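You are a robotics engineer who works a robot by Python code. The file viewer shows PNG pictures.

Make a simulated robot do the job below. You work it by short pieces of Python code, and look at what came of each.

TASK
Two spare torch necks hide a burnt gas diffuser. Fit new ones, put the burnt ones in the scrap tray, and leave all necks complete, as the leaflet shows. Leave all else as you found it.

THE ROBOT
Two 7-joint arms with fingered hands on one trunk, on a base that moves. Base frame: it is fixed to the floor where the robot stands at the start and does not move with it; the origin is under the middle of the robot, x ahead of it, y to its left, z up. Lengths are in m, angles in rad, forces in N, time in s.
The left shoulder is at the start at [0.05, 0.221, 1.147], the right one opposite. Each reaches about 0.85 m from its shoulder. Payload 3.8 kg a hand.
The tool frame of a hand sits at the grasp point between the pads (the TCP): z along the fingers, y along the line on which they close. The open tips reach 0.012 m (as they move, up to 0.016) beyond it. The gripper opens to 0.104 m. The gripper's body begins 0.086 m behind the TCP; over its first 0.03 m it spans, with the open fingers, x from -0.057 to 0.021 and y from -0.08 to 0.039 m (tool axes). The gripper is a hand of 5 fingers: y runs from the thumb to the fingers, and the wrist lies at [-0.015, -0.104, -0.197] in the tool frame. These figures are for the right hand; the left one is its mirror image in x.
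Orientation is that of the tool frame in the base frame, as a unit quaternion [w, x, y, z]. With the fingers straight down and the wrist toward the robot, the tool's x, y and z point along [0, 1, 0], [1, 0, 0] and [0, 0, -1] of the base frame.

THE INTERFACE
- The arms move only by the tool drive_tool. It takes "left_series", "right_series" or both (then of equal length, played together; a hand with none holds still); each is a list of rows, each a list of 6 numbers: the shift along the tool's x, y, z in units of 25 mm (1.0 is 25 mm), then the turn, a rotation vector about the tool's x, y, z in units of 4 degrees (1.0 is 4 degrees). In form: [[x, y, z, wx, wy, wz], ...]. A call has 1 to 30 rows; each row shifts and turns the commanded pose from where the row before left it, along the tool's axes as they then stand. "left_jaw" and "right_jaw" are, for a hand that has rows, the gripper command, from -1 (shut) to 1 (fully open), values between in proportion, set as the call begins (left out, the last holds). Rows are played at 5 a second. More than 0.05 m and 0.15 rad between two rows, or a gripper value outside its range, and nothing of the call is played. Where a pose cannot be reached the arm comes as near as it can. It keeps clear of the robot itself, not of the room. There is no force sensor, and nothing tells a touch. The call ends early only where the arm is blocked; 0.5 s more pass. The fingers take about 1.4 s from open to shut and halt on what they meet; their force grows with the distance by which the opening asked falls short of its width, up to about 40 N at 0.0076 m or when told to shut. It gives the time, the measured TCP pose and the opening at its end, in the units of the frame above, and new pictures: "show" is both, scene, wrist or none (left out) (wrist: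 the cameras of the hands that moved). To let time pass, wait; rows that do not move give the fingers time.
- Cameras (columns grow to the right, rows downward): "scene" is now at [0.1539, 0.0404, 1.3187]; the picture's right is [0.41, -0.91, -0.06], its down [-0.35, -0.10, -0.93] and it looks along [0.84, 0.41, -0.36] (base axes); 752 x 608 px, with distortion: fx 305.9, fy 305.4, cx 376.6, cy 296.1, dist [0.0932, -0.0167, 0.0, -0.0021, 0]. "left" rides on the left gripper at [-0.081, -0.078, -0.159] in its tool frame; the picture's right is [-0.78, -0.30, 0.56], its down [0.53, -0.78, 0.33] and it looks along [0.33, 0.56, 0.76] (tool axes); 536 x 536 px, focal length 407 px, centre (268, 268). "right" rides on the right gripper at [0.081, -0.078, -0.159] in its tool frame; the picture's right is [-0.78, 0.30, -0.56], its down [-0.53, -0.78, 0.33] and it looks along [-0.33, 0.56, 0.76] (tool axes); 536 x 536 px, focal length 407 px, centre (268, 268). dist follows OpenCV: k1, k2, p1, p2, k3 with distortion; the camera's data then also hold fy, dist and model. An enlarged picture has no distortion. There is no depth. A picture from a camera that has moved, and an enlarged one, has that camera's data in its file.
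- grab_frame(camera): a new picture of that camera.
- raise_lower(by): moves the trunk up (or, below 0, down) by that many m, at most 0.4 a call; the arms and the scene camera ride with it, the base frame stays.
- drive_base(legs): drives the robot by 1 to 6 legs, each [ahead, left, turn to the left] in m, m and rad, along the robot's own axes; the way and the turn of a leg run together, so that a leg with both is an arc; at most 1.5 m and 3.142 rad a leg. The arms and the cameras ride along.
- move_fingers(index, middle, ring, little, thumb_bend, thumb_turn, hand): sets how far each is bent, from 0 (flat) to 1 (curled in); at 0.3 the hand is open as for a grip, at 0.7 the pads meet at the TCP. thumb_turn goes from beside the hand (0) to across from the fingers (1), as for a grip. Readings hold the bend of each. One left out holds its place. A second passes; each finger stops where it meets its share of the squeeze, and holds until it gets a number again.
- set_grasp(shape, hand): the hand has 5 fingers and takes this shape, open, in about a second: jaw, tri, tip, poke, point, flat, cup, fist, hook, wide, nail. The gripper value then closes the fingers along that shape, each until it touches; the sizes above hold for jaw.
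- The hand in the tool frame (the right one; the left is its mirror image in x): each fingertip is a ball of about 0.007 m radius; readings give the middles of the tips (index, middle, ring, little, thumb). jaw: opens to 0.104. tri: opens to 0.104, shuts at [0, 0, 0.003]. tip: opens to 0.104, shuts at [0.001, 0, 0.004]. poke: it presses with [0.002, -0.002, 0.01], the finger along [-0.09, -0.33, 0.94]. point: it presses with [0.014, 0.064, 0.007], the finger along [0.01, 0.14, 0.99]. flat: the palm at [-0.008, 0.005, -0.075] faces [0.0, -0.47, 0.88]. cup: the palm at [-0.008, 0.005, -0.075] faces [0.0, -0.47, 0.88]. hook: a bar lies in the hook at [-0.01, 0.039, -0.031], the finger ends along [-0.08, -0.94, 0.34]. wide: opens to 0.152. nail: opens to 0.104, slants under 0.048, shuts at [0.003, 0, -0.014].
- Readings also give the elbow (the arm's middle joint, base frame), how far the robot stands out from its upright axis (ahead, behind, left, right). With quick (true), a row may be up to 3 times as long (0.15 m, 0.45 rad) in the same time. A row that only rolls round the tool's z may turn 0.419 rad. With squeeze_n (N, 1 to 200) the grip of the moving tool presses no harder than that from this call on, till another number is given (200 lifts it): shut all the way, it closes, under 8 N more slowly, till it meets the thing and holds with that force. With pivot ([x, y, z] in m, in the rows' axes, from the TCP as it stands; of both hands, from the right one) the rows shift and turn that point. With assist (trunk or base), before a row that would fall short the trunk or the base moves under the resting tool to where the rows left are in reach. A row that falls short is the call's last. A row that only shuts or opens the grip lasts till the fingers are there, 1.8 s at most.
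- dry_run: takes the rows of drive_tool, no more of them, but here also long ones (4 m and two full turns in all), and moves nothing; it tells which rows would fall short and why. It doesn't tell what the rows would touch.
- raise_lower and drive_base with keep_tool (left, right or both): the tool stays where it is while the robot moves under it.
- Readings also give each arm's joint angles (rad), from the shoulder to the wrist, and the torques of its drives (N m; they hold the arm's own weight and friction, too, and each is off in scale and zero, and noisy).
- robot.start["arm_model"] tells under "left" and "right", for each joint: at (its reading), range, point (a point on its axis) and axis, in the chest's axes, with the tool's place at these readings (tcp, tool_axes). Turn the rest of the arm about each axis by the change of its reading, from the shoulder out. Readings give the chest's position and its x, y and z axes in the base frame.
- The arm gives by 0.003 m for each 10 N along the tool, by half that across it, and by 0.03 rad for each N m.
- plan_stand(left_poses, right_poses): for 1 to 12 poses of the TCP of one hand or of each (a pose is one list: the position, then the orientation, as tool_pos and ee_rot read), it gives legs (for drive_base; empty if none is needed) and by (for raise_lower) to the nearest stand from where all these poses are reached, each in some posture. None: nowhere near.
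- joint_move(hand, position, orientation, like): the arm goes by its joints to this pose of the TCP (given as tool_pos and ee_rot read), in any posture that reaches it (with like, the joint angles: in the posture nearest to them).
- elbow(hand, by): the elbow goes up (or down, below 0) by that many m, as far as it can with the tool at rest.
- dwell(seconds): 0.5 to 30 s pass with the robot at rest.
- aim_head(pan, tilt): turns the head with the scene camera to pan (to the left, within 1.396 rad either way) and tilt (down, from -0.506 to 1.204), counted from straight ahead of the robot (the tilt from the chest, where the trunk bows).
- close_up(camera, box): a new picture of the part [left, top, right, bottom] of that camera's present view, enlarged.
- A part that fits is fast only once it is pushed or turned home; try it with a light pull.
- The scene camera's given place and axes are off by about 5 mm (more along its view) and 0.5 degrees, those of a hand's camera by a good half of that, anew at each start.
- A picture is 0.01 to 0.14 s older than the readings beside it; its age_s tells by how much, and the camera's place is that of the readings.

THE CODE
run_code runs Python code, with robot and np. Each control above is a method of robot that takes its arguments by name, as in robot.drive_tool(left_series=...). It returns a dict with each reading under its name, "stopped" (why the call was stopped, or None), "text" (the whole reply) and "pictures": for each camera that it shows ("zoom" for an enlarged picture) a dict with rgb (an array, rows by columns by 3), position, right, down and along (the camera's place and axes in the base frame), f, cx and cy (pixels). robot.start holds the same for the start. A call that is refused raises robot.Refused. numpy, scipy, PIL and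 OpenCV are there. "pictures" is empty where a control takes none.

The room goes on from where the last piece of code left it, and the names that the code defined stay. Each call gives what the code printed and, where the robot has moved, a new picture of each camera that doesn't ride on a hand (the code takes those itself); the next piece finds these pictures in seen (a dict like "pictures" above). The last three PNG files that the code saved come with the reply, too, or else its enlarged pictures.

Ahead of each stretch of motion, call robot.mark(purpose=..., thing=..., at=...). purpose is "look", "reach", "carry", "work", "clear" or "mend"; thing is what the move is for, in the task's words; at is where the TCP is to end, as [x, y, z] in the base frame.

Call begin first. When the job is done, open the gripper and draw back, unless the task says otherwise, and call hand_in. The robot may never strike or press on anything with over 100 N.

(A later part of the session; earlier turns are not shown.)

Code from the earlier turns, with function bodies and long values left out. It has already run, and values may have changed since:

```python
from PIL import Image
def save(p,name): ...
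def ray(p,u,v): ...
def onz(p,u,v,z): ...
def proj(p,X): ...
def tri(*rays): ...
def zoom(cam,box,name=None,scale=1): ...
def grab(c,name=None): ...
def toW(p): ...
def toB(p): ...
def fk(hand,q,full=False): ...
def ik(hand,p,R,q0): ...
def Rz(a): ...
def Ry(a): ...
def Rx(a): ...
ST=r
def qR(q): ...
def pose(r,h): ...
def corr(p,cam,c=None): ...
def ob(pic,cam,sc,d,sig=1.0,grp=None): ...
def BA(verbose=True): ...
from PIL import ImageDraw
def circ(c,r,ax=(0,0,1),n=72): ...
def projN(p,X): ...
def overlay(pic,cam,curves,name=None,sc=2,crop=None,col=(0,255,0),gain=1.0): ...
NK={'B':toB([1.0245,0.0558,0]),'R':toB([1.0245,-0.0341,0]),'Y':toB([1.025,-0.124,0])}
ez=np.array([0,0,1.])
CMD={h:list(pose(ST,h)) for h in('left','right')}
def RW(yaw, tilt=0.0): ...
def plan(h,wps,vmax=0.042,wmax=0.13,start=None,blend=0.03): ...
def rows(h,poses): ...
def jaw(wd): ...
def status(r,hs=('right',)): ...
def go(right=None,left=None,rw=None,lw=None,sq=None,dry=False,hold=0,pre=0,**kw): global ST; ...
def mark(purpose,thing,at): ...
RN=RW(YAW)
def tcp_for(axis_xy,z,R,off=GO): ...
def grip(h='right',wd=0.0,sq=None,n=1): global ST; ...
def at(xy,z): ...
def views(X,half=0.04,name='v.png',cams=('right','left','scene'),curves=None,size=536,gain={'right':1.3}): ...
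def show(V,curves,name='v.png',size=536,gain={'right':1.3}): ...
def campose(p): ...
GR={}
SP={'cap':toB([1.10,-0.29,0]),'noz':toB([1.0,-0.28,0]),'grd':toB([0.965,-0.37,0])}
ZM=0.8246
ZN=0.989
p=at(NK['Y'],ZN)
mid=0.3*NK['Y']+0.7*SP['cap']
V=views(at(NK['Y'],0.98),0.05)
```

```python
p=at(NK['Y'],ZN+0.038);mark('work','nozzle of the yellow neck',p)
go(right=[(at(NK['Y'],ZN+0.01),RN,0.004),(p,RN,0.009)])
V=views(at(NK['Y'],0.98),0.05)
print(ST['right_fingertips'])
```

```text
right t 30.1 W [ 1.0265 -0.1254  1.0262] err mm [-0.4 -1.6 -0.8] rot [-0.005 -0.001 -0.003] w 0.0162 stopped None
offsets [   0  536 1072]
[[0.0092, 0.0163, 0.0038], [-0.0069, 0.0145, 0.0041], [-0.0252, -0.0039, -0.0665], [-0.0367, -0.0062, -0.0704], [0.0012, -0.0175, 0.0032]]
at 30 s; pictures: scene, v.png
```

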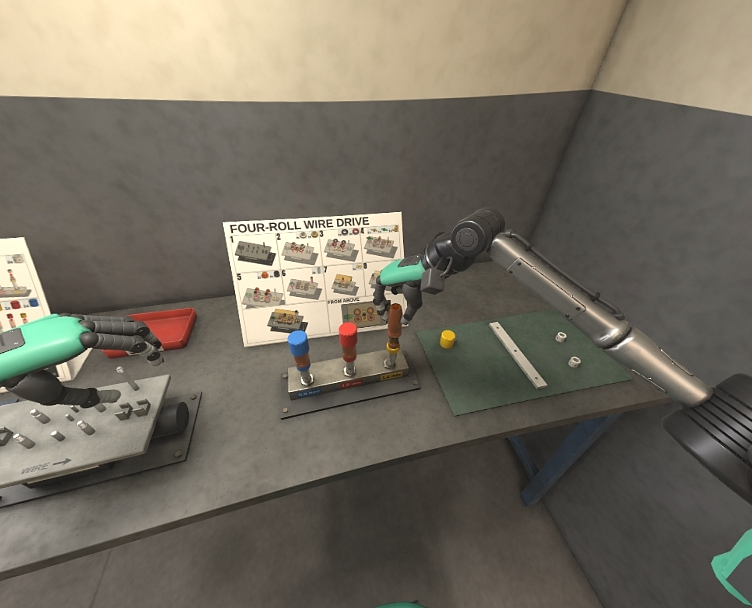

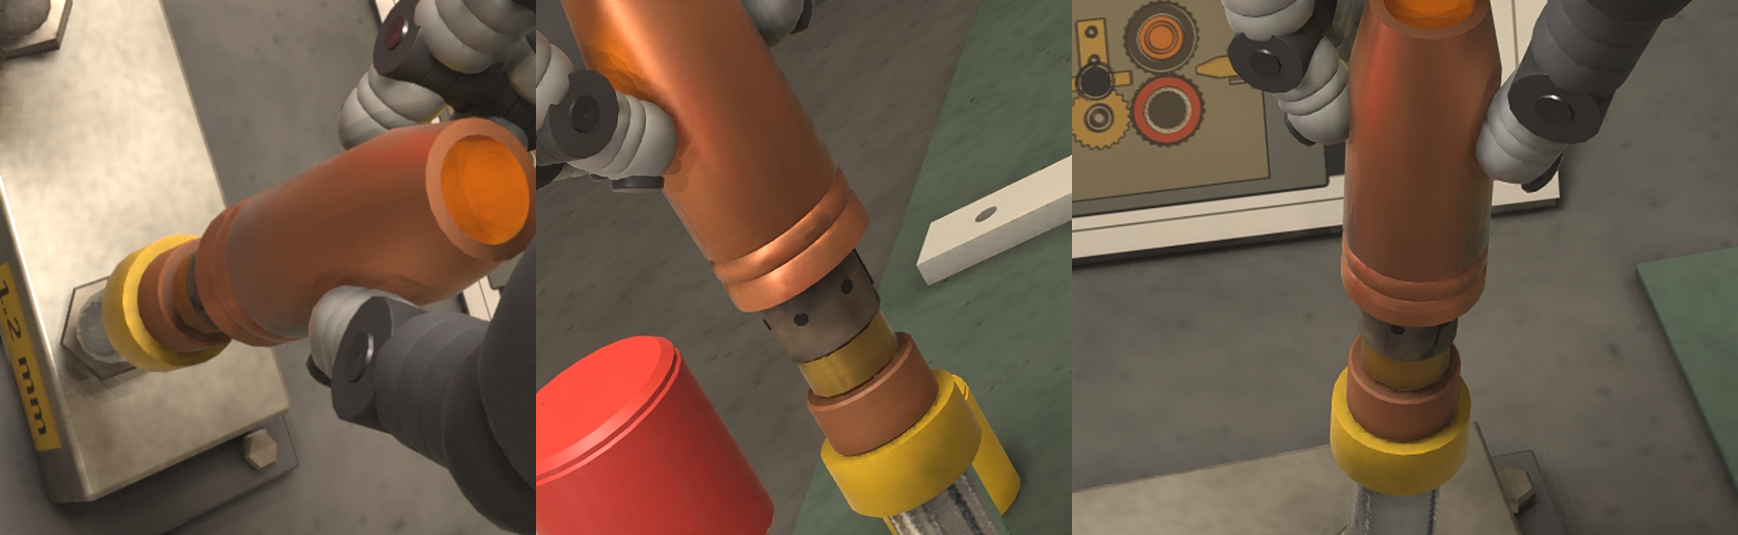

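```python
p=at(NK['Y'],ZN+0.08);mark('work','nozzle of the yellow neck',p)
go(right=[(p,RN,0.014)])
V=views(at(NK['Y'],0.995),0.055)
GR['nozY']['up']=V
```

```text
right t 31.4 W [ 1.0258 -0.1238  1.0689] err mm [-1.1  0.1 -0.1] rot [-0.005 -0.001 -0.003] w 0.0162 stopped None
offsets [   0  536 1072]
at 31 s; pictures: scene, v.png
```

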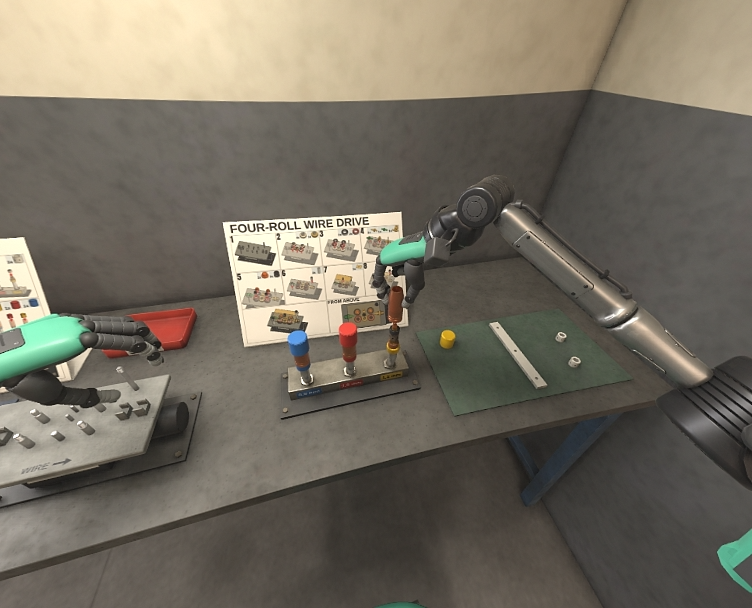

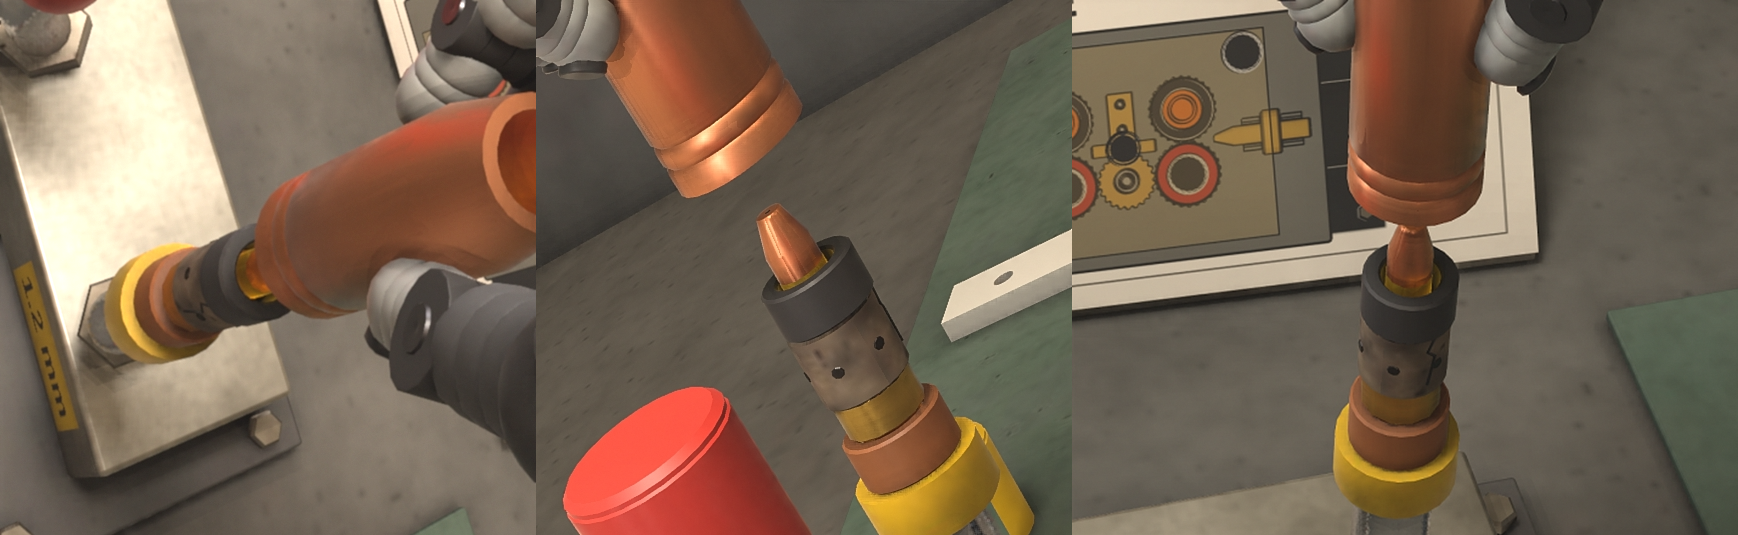

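```python
zn=ZM+0.0432
p=at(SP['noz'],zn);mark('carry','nozzle of the yellow neck',p)
mid=0.45*NK['Y']+0.55*SP['noz']
go(right=[(at(mid,1.065),RN,0.035),(at(SP['noz'],0.97),RN),(at(SP['noz'],zn+0.02),RN,0.035),(p,RN,0.007)])
V=views(at(SP['noz'],ZM+0.03),0.055,curves=[circ(at(SP['noz'],ZM),0.0135,n=48),circ(at(SP['noz'],ZM+0.068),0.0105,n=48)])
V2=views(at(NK['Y'],0.975),0.04,name='w.png',cams=('left','scene'),size=800,curves=[circ(at(NK['Y'],z),r_,n=48) for z,r_ in [(1.008,0.0025),(0.992,0.0095),(0.982,0.0105),(0.965,0.010),(0.955,0.011),(0.945,0.0135),(0.9337,0.0135)]])
```

```text
right t 34.2 W [ 0.9997 -0.2824  0.868 ] err mm [-0.3 -2.4  0.2] rot [-0.003  0.002 -0.003] w 0.0165 stopped None
offsets [   0  536 1072]
offsets [  0 800]
at 34 s; pictures: scene, v.png, w.png
```

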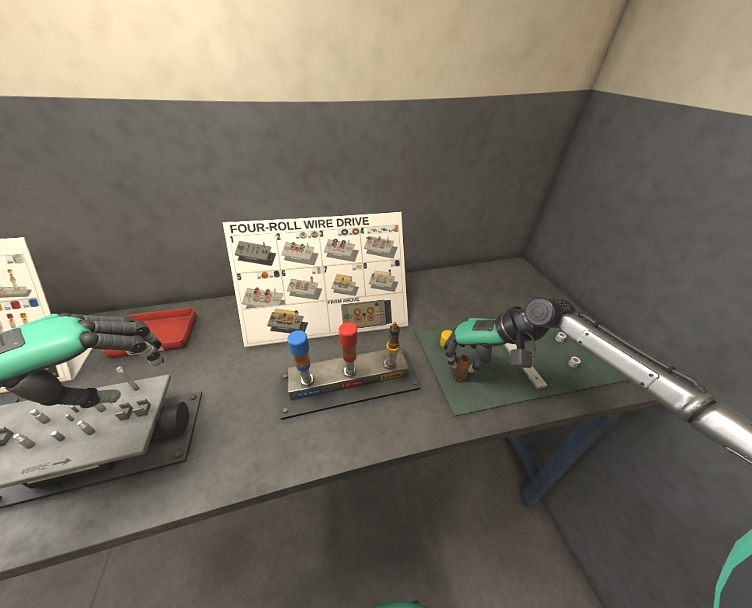

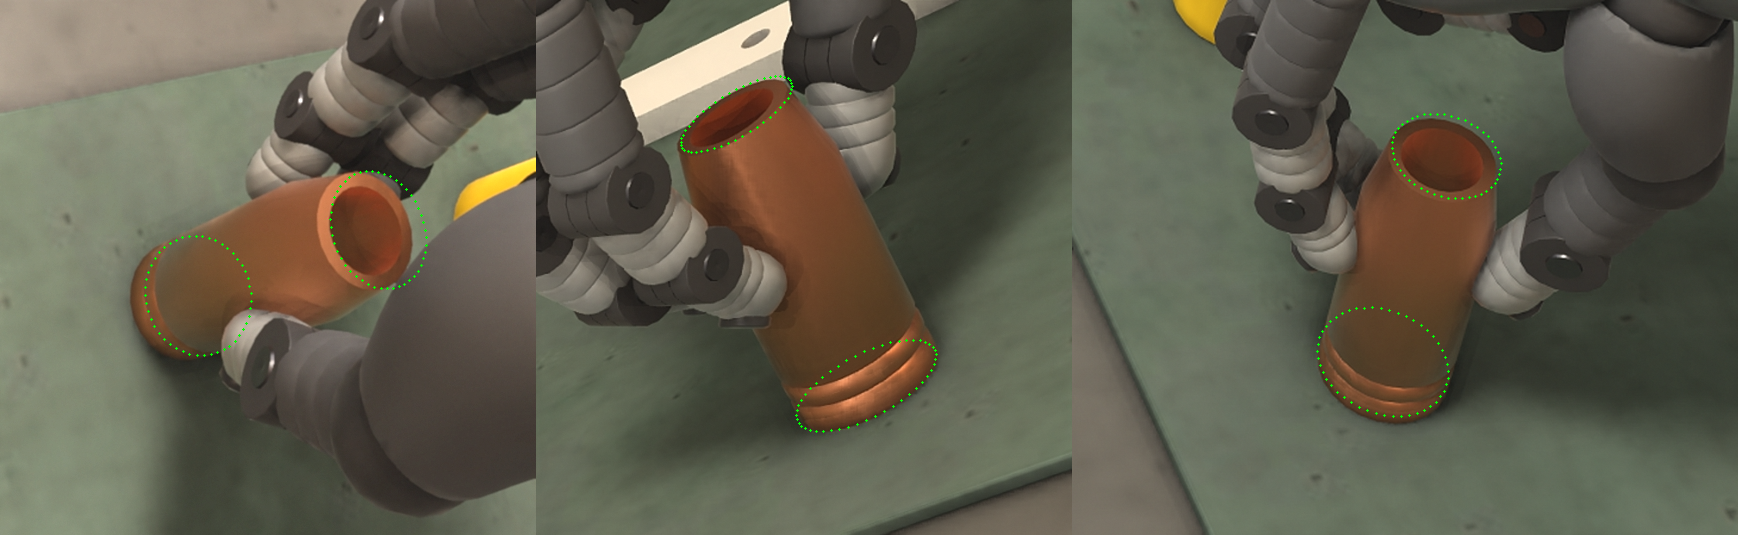

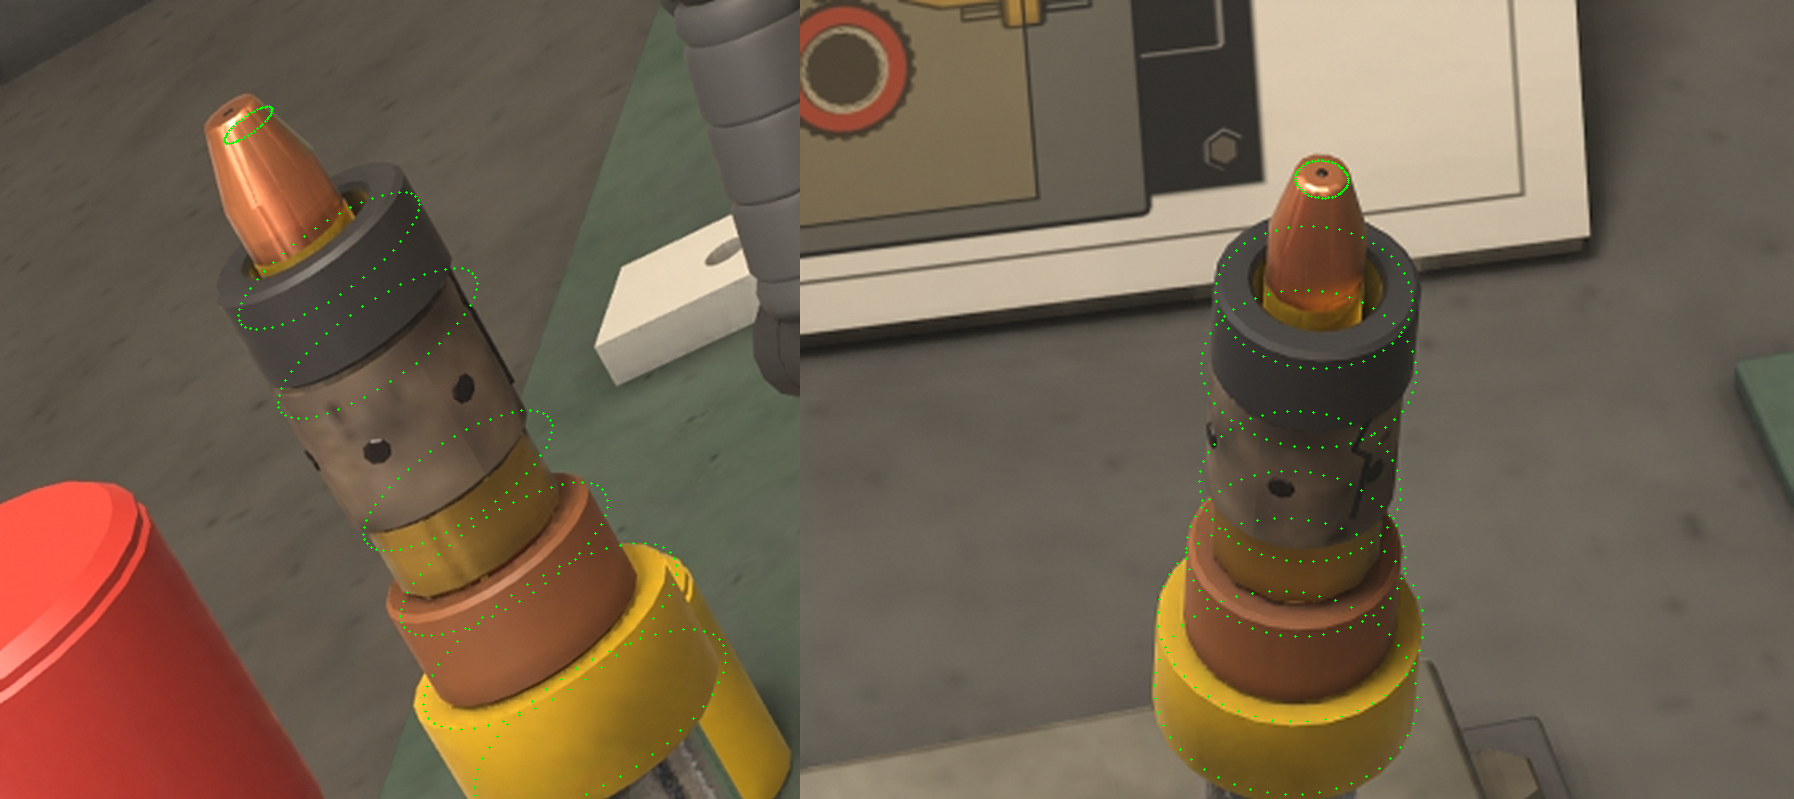

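```python
from scipy import ndimage as ndi
def model_pts(q,c,spec,ax=ez):
    """edge points (px) and normals of a turned part at c; spec: ('o',z,r) whole circle, ('f',z,r) front arc, ('b',z,r) back arc, ('s',z0,r0,z1,r1) outline"""
    ax=np.array(ax,float);ax/=np.linalg.norm(ax);c=np.array(c,float)
    v=q['position']-c;e1=v-ax*(v@ax);e1/=np.linalg.norm(e1);e2=np.cross(ax,e1);pts=[];nr=[]
    for s in spec:
        segs=[]
        if s[0] in 'ofb':
            t={'o':np.linspace(0,2*np.pi,60),'f':np.linspace(-1.45,1.45,30),'b':np.pi+np.linspace(-1.45,1.45,30)}[s[0]]
            segs.append(c+s[1]*ax+s[2]*(np.outer(np.cos(t),e1)+np.outer(np.sin(t),e2)))
        else:
            a=np.arccos(min(s[2]/(v@e1),1));t=np.linspace(0,1,max(6,int(abs(s[3]-s[1])/0.001)))
            for sg in(1,-1): segs.append(c+np.outer(s[1]+t*(s[3]-s[1]),ax)+np.outer(s[2]+t*(s[4]-s[2]),np.cos(a)*e1+sg*np.sin(a)*e2))
        for S in segs:
            u=projN(q,S);d=np.gradient(u,axis=0);d/=np.linalg.norm(d,axis=1)[:,None]+1e-12
            pts.append(u);nr.append(np.c_[-d[:,1],d[:,0]])
    return np.vstack(pts),np.vstack(nr)
def grads(z,sig=1.3):
    if 'G' not in z:
        a=np.sqrt(np.asarray(z['rgb']).astype(float)/255)
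        z['G']=(ndi.gaussian_filter(a,(sig,sig,0),order=(0,1,0)),ndi.gaussian_filter(a,(sig,sig,0),order=(1,0,0)))
    return z['G']
def escore(z,u,n,cap=0.012):
    gx,gy=grads(z);sh=u.shape[:-1];uu=u.reshape(-1,2).astype(np.float32)
    f=lambda g:np.stack([ndi.map_coordinates(g[...,k],[uu[:,1],uu[:,0]],order=1,cval=0) for k in range(3)],-1).reshape(sh+(3,))
    a,b=f(gx),f(gy);gn=np.linalg.norm(a*n[...,:1]+b*n[...,1:],axis=-1);gt=np.linalg.norm(-a*n[...,1:]+b*n[...,:1],axis=-1)
    return np.log1p(np.maximum(gn-gt,0)/cap).mean(-1)
def fit2d(z,cam,c,spec,rng=0.004,ax=ez,s0=(0,0)):
    q=corr(z,cam);u,n=model_pts(q,c,spec,ax);k=q['f']/((np.array(c)-q['position'])@q['along'])
    best=np.array(s0,float)
    for R_,st in((rng*k,1.5),(2,0.25)):
        g=np.arange(-R_,R_+1e-6,st);S=np.stack(np.meshgrid(g,g),-1).reshape(-1,2)+best
        sc=escore(z,u[None]+S[:,None],n[None]);best=S[sc.argmax()]
    return best,sc.max(),u+best
def jac(z,cam,c):
    q=corr(z,cam);return np.array([(projN(q,np.array(c)+e*1e-4)-projN(q,np.array(c)-e*1e-4))[0]/2e-4 for e in np.eye(3)]).T
def draw(V,PT,name='v.png',size=536,gain={'right':1.3}):
    ims=[]
    for c,z in V.items():
        sc=size/z['rgb'].shape[0];im=Image.fromarray(np.clip(np.asarray(z['rgb'])*gain.get(c,1.0),0,255).astype(np.uint8));im=im.resize((int(im.width*sc),int(im.height*sc)),Image.BICUBIC);d=ImageDraw.Draw(im)
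        for u,col in PT.get(c,[]):
            for x,y in (u+0.5)*sc-0.5: d.ellipse([x-.8,y-.8,x+.8,y+.8],fill=col)
        ims.append(np.asarray(im)[:size-1])
    Image.fromarray(np.hstack(ims)).save(name)
# refine the stack's sizes in both pictures together
from scipy.optimize import minimize
def stack(x):
    zc0,zc1,rc,zi,ri,zh,rh,zd,rd,zg,rg,rb,zt=x
    return [('f',zc0,rc),('s',zc0,rc,zc1-.001,rc),('f',zc1,ri),('s',zc1,ri,zi-.001,ri),('f',zi,rh),('s',zi+.002,rh,zh,rh),('f',zh,rd),('s',zh,rd,zd,rd),('f',zd,rg),('s',zd,rg,zg-.001,rg),('o',zg,rb)]
x=np.array([.9337,.945,.0135,.957,.0108,.966,.009,.984,.0097,.994,.0098,.0064,1.009]);SH={}
for it in range(3):
    for c,z in V2.items(): SH[c]=fit2d(z,c,at(NK['Y'],0.97),[(s[0],s[1]-.97,s[2])+((s[3]-.97,s[4]) if s[0]=='s' else ()) for s in stack(x)],0.002)[0]
    def tot(x): return sum(escore(z,*(lambda u,n:(u+SH[c],n))(*model_pts(corr(z,c),at(NK['Y'],0),stack(x)))) for c,z in V2.items())
    for i in range(12):
        g=np.arange(-0.001,0.00101,0.0001)*(1 if x[i]>.5 else .5);x[i]+=g[np.argmax([tot(x+np.eye(13)[i]*d) for d in g])]
print(x,SH)
draw(V2,{c:[(model_pts(corr(z,c),at(NK['Y'],0),stack(x))[0]+SH[c],(0,255,0))] for c,z in V2.items()},size=800)
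```

```text
[0.9326 0.9446 0.0135 0.9569 0.0107 0.9667 0.0086 0.9835 0.0096 0.9945 0.0095 0.0065 1.009 ] {'left': array([-8.335, -2.835]), 'scene': array([-1.0275,  0.9725])}
at 34 s; pictures: v.png
```

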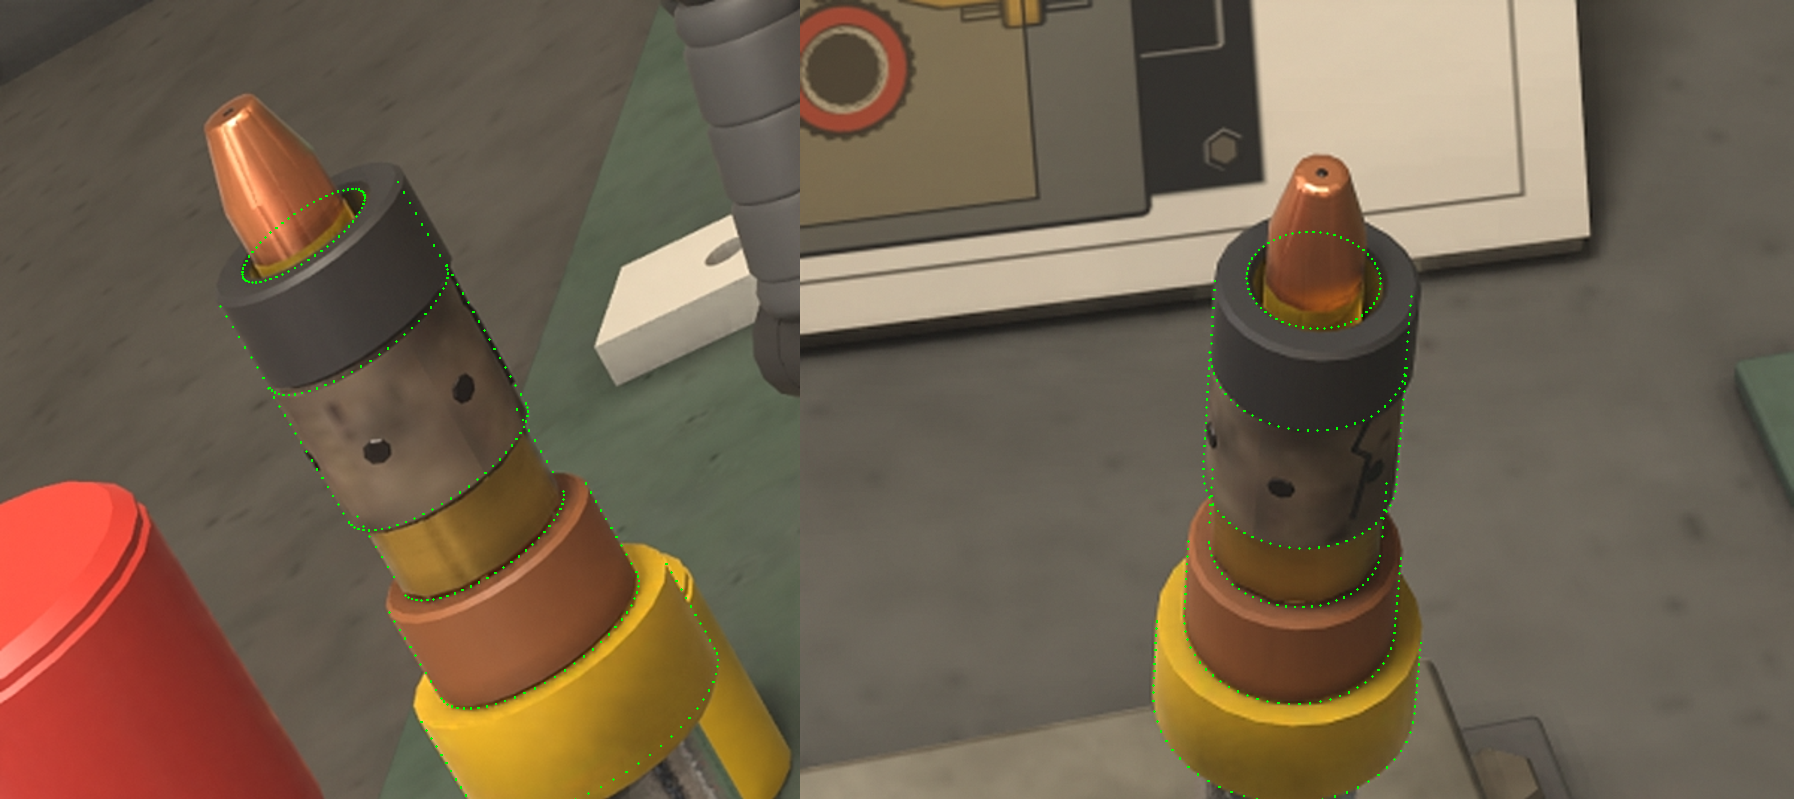

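```python
ZC=0.9446;ZD=0.9667;ZG=0.9837
NECK=[('f',.9326-ZD,.0135),('s',.9326-ZD,.0135,ZC-.001-ZD,.0135),('f',ZC-ZD,.0107),('s',ZC-ZD,.0107,.956-ZD,.0107),('f',.9569-ZD,.0086),('s',.959-ZD,.0086,0,.0086)]
DIFF=[('f',0,.0097),('s',0,.0097,.016,.0097),('o',.017,.0061),('b',.0167,.0095)]
GRD=[('f',0,.0097),('s',0,.0098,.010,.0098),('o',.011,.0064),('b',.0107,.0096)]
NOZ=[('f',0,.0135),('s',0,.0135,.05,.0135),('o',.0683,.0105),('o',.0683,.008)]
CAP=[('f',0,.0165),('s',0,.0165,.031,.0165),('f',.031,.0165),('b',.032,.016)]
def lift(spec,dz): return [(s[0],s[1]+dz,s[2])+((s[3]+dz,s[4]) if s[0]=='s' else ()) for s in spec]
def inhand(V,c,spec,h='right',rng=0.005):
    """where the part (base point guessed at c, height taken as right) lies in the tool frame, from the hand's own camera"""
    z=V[h];s,sc,u=fit2d(z,h,c,spec,rng);J=jac(z,h,c);d=np.linalg.solve(J[:,:2],s);X=np.array(c)+[d[0],d[1],0]
    pc,Mc=campose(z);sx=1 if h=='right' else -1
    Mt=np.array([[-0.7775*sx,-0.5333*sx,-0.3334*sx],[0.2964,-0.7782,0.5536],[-0.5547,0.3317,0.7632]]) if h=='right' else ML
    t=np.array([0.0807*sx,-0.0782,-0.1589])+Mt@(Mc.T@(X-pc))
    return t,X,u,sc
mark('clear','nozzle of the yellow neck',CMD['right'][0])
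grip(wd=0.042)
Vn=views(at(SP['noz'],ZM+0.03),0.055,name='w.png');GR['nozY']['mat']=Vn
t,X,u,sc=inhand(Vn,at(SP['noz'],ZM),NOZ);print('nozzle in tool',t,toW(X),sc);GR['nozY']['t']=t
t,X,u,sc=inhand(GR['capY']['mat'],at(SP['cap'],ZM),CAP);print('cap in tool',t,toW(X),sc)
ZGG=0.994
p=at(NK['Y'],ZGG);mark('reach','guard ring of the yellow neck',p)
mid=0.3*NK['Y']+0.7*SP['noz']
go(right=[(at(SP['noz'],0.93),RN,0.025),(at(mid,1.02),RN),(at(NK['Y'],1.05),RN),(at(NK['Y'],1.02),RN,0.02),(p,RN,0.014)])
V=views(at(NK['Y'],0.98),0.04)
t,X,u,sc=inhand(V,at(NK['Y'],ZG),GRD+lift(NECK,ZD-ZG));print('guard in tool',t,toW(X),sc)
draw(V,{'right':[(u,(0,255,0))]})
```

```text
right t 35.9 W [ 1.0008 -0.2811  0.8683] err mm [ 0.8 -1.1  0.5] rot [-0.003  0.002 -0.003] w 0.0423 stopped None
 tips [0.0088, 0.0282, 0.0039] [-0.0081, 0.0284, 0.0041] [-0.0005, -0.0287, 0.0026]
offsets [   0  536 1072]
nozzle in tool [ 0.0036 -0.0015  0.0448] [ 0.9971 -0.28    0.8246] 1.368840590737895
cap in tool [-0.0007 -0.      0.0244] [ 1.1002 -0.292   0.8246] 1.4414836163221438
right t 38.9 W [ 1.0266 -0.124   0.9936] err mm [-0.3 -0.1 -0.4] rot [-0.003  0.002 -0.003] w 0.0423 stopped None
offsets [   0  536 1072]
guard in tool [ 0.0012 -0.0017  0.0103] [ 1.0241 -0.124   0.9837] 0.9610716520496096
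at 39 s; pictures: scene, w.png, v.png
```

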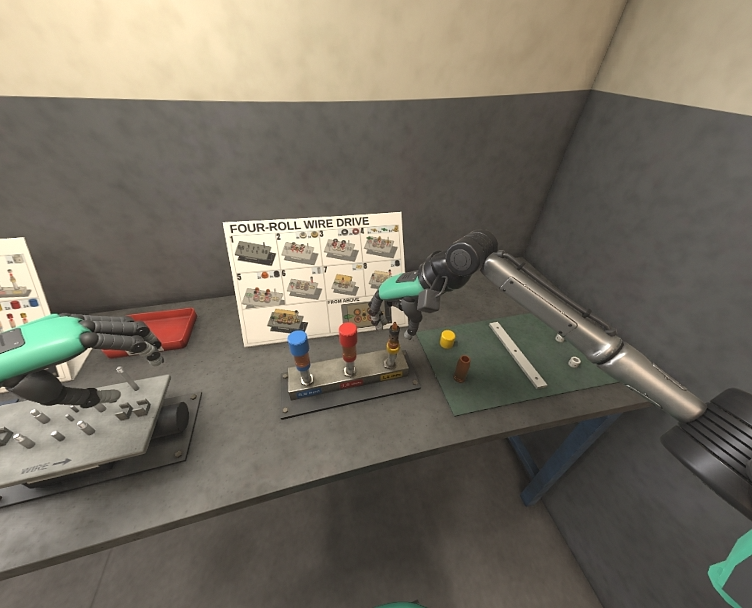

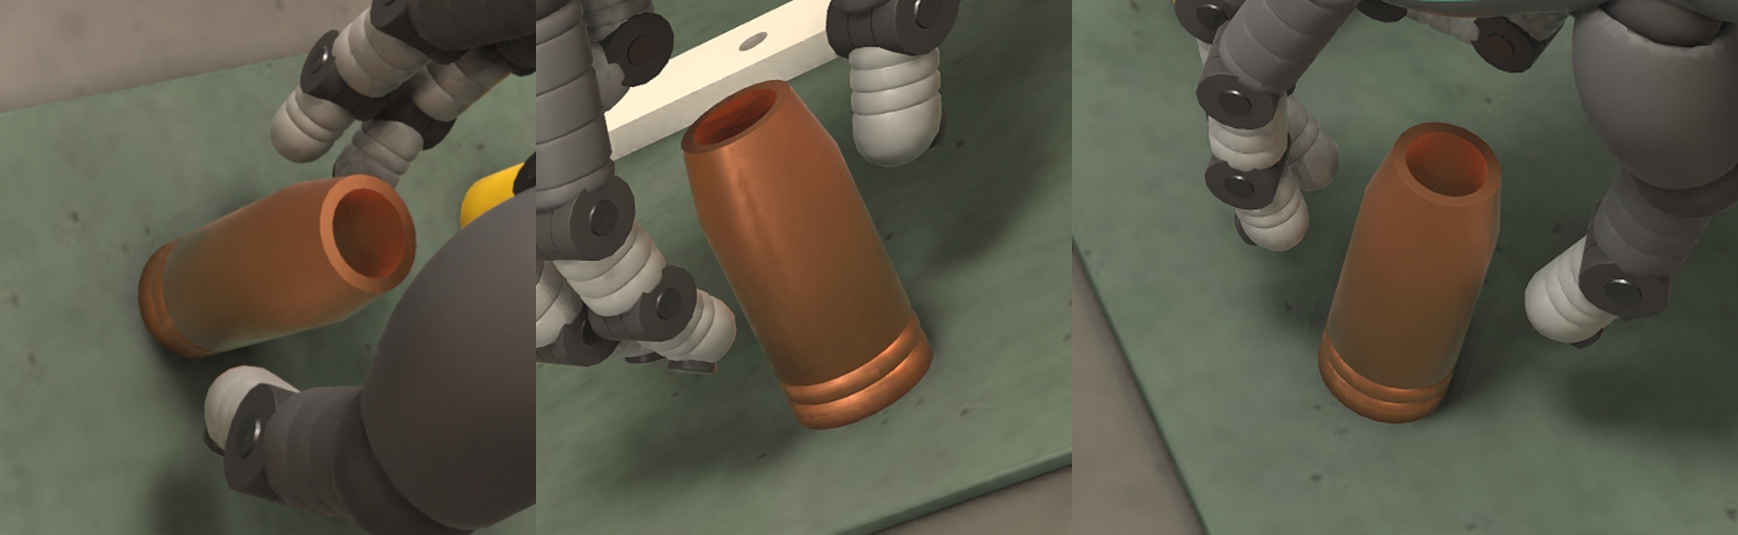

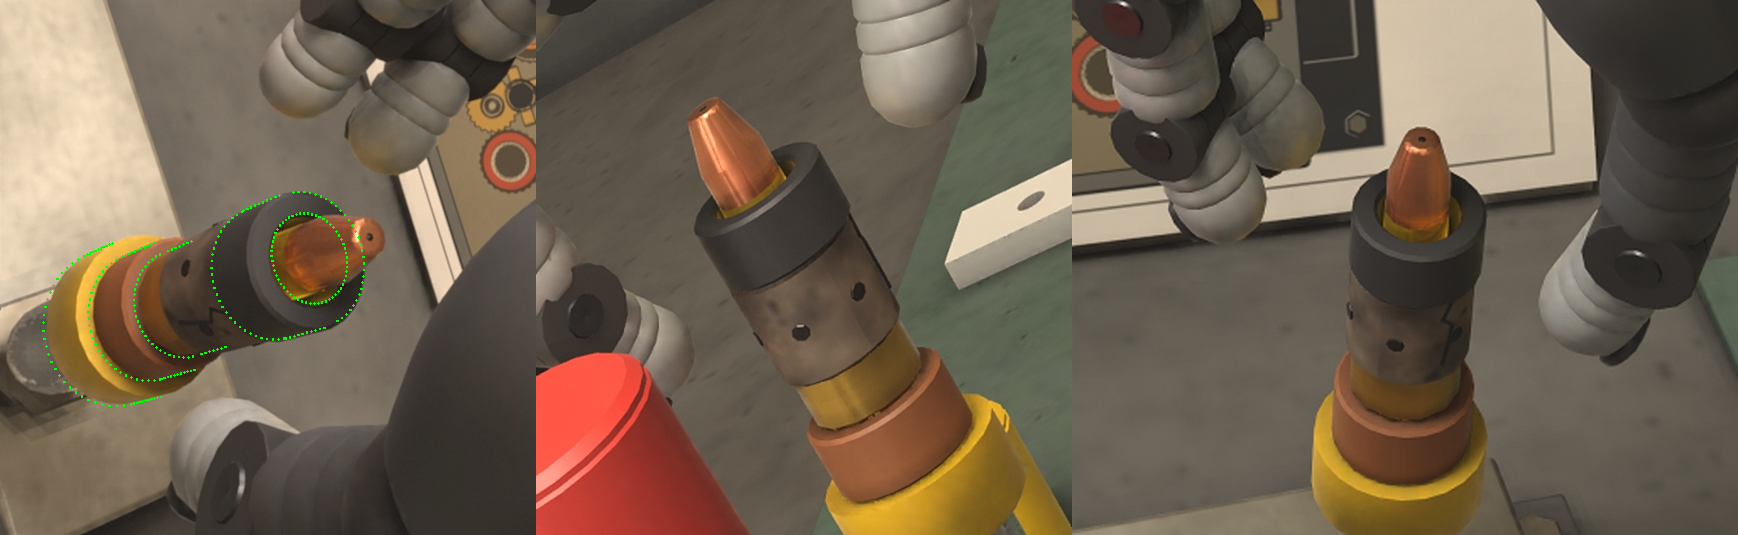

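```python
grip(sq=12)
V=views(at(NK['Y'],0.985),0.035)
GR['grdY']=dict(z=ZGG,V=V)
```

```text
right t 40.6 W [ 1.0267 -0.1238  0.9937] err mm [-0.3  0.  -0.3] rot [-0.003  0.002 -0.003] w 0.009 stopped None
 tips [0.0097, 0.0087, 0.0046] [-0.0084, 0.011, 0.0039] [-0.0012, -0.0161, 0.0032]
offsets [   0  536 1072]
at 41 s; pictures: scene, v.png
```

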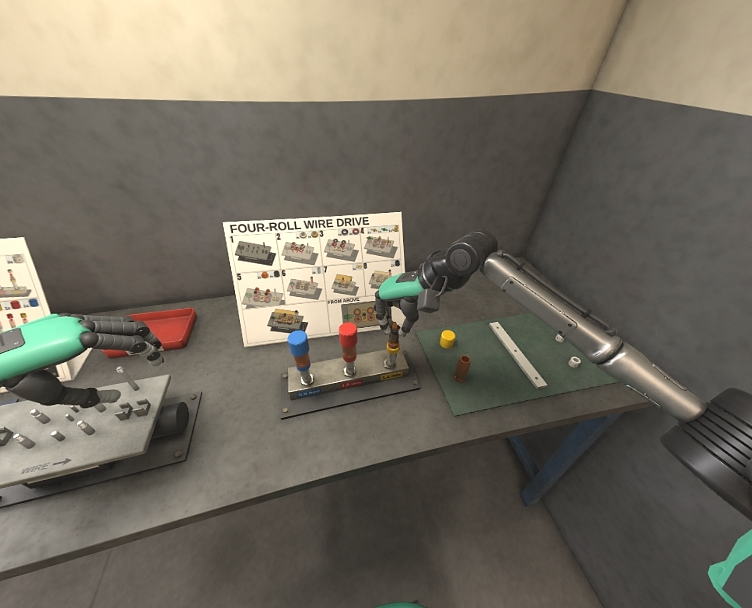

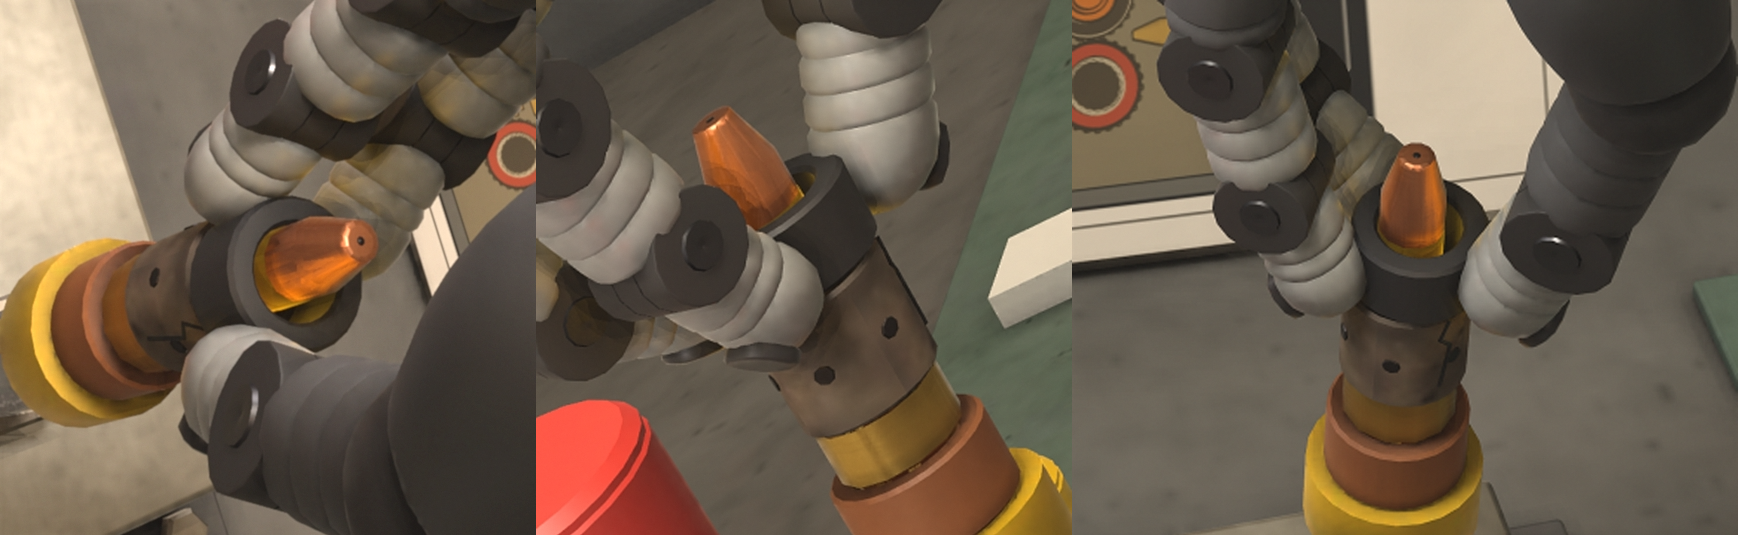

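```python
p=at(NK['Y'],ZGG+0.036);mark('work','guard ring of the yellow neck',p)
go(right=[(p,RN,0.008)])
V=views(at(NK['Y'],1.0),0.045)
GR['grdY']['up']=V
print(ST['right_fingertips'])
```

```text
right t 42.2 W [ 1.0256 -0.1247  1.0301] err mm [-1.4 -0.9  0.1] rot [-0.003  0.002 -0.003] w 0.0065 stopped None
offsets [   0  536 1072]
[[0.0098, 0.0081, 0.0044], [-0.0083, 0.01, 0.0038], [-0.0247, -0.0049, -0.0651], [-0.0369, -0.0059, -0.07], [-0.0012, -0.0161, 0.0032]]
at 42 s; pictures: scene, v.png
```

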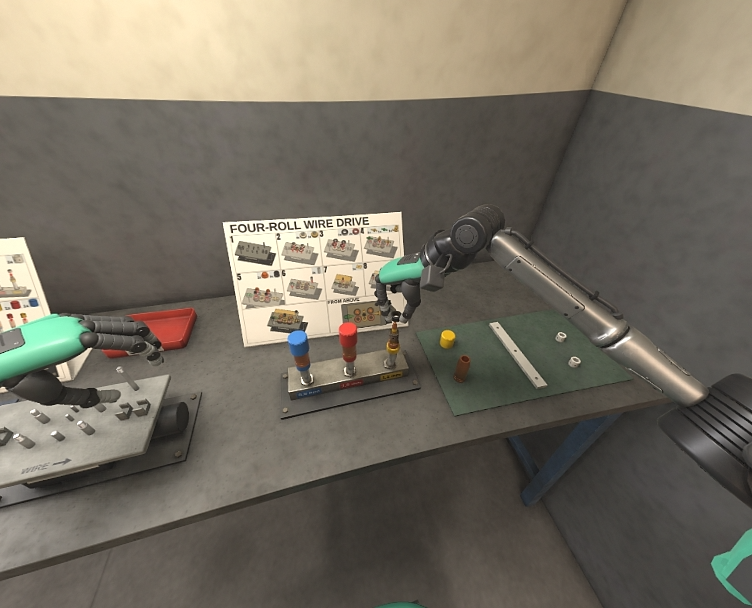

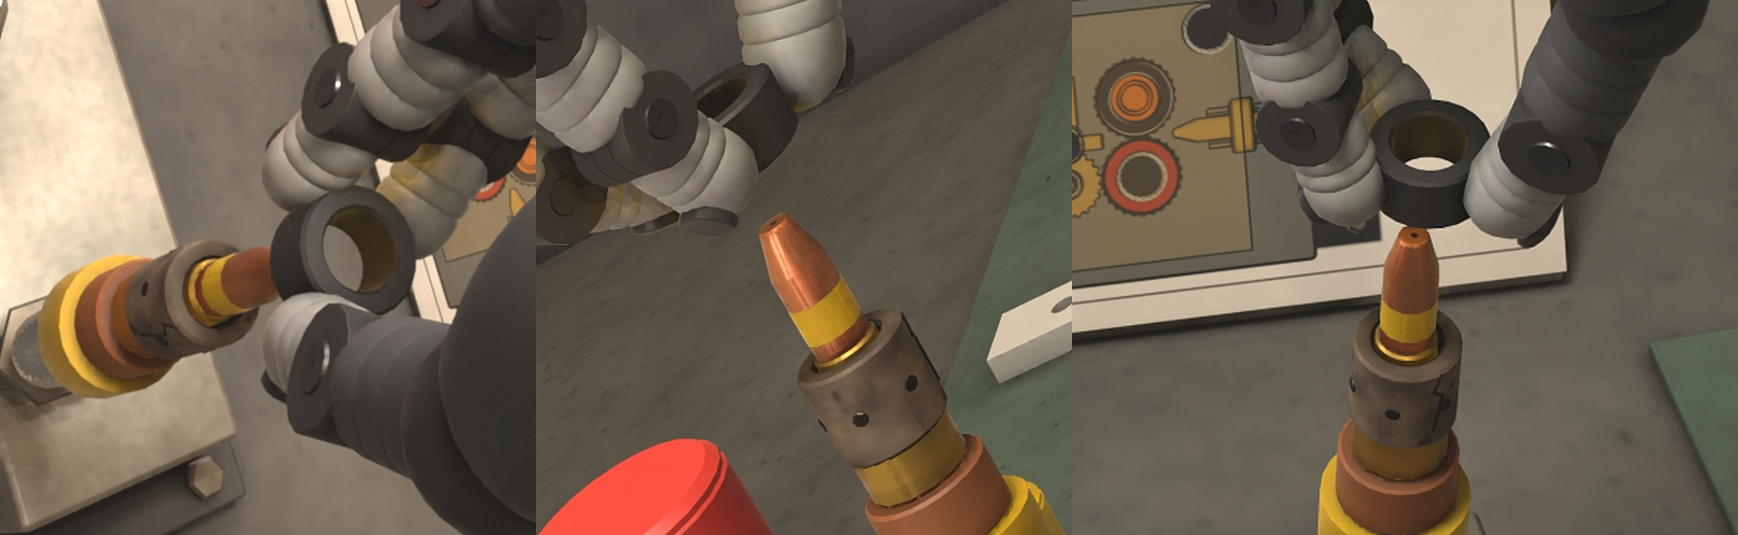

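```python
zg=ZM+0.0113
p=at(SP['grd'],zg);mark('carry','guard ring of the yellow neck',p)
mid=0.45*NK['Y']+0.55*SP['grd']
go(right=[(at(mid,1.03),RN,0.035),(at(SP['grd'],0.94),RN),(at(SP['grd'],zg+0.018),RN,0.035),(p,RN,0.006)])
V=views(at(SP['grd'],ZM+0.008),0.035,curves=[circ(at(SP['grd'],ZM),0.0098,n=48),circ(at(SP['grd'],ZM+0.011),0.0064,n=48)])
print(ST['right_fingertips'])
```

```text
right t 45.6 W [ 0.9648 -0.3692  0.8375] err mm [-0.2  0.8  1.6] rot [-0.002  0.001 -0.003] w 0.0081 stopped None
offsets [   0  536 1072]
[[0.0083, 0.0081, 0.0042], [-0.0074, 0.0109, 0.0019], [-0.0257, -0.0042, -0.0648], [-0.0369, -0.0059, -0.07], [0.0001, -0.0172, 0.0024]]
at 46 s; pictures: scene, v.png
```

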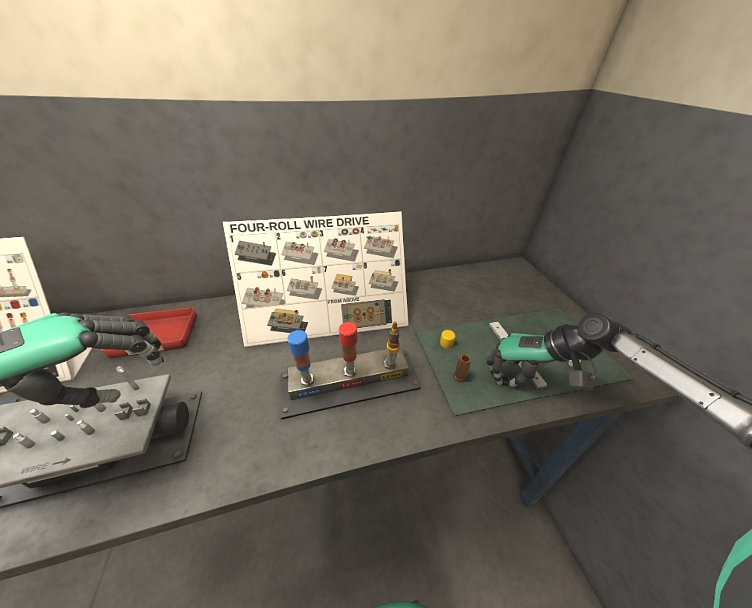

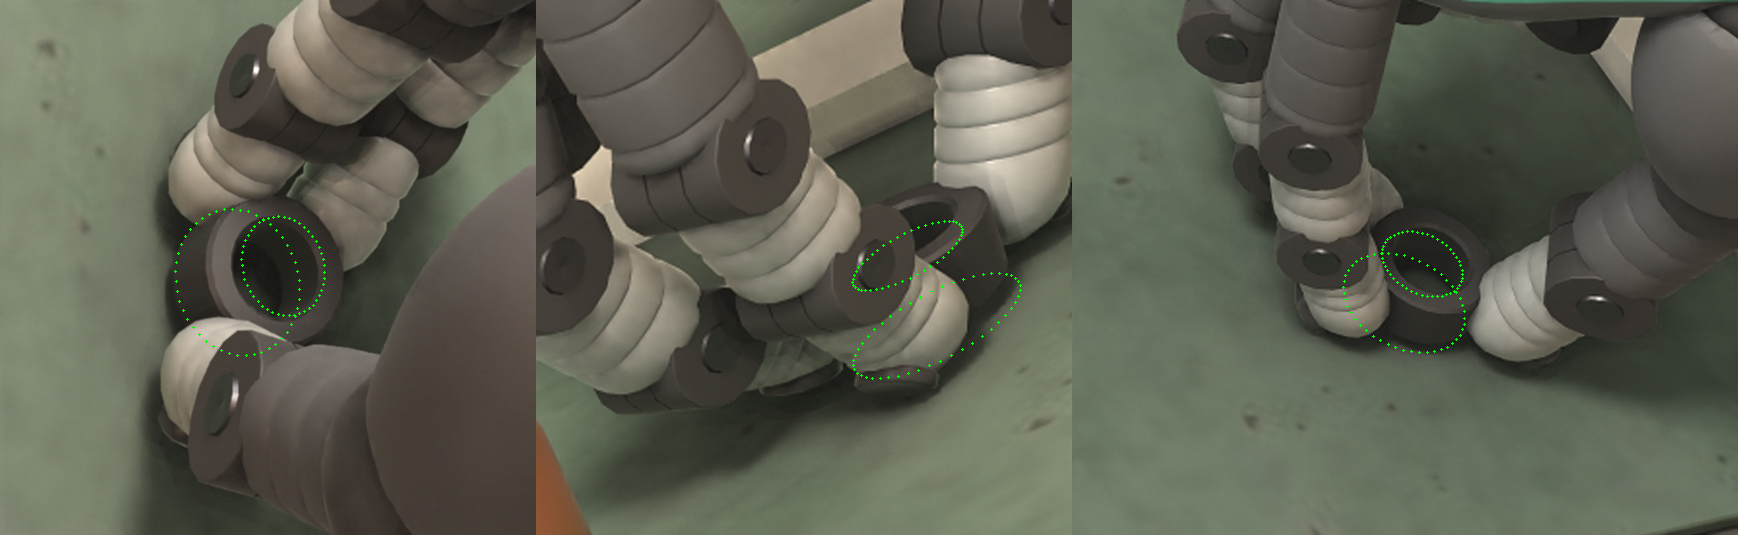

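```python
mark('clear','guard ring of the yellow neck',CMD['right'][0])
grip(wd=0.036)
V=views(at(SP['grd'],ZM+0.008),0.035);GR['grdY']['mat']=V
t,X,u,sc=inhand(V,at(SP['grd'],ZM),GRD);print('guard in tool',t,toW(X),sc)
PT={'right':[(u,(0,255,0))]}
for c in('left','scene'):
    s,sc,u=fit2d(V[c],c,at(SP['grd'],ZM),GRD,0.005);PT[c]=[(u,(0,255,0))];print(c,toW(np.r_[np.linalg.solve(jac(V[c],c,X)[:,:2],s),0]+SP['grd']),sc)
draw(V,PT)
```

```text
right t 47.5 W [ 0.964  -0.3698  0.8361] err mm [-1.   0.2  0.2] rot [-0.003  0.002 -0.003] w 0.0326 stopped None
 tips [0.0085, 0.0241, 0.0029] [-0.0091, 0.0199, 0.0014] [0.0008, -0.0149, 0.0014]
offsets [   0  536 1072]
guard in tool [-0.0012  0.0017  0.011 ] [ 0.966  -0.3704  0.8246] 0.883213948742025
left [ 0.9692 -0.3692  0.    ] 0.904807283840073
scene [ 0.9679 -0.3676  0.    ] 0.9078370360116126
at 48 s; pictures: scene, v.png
```

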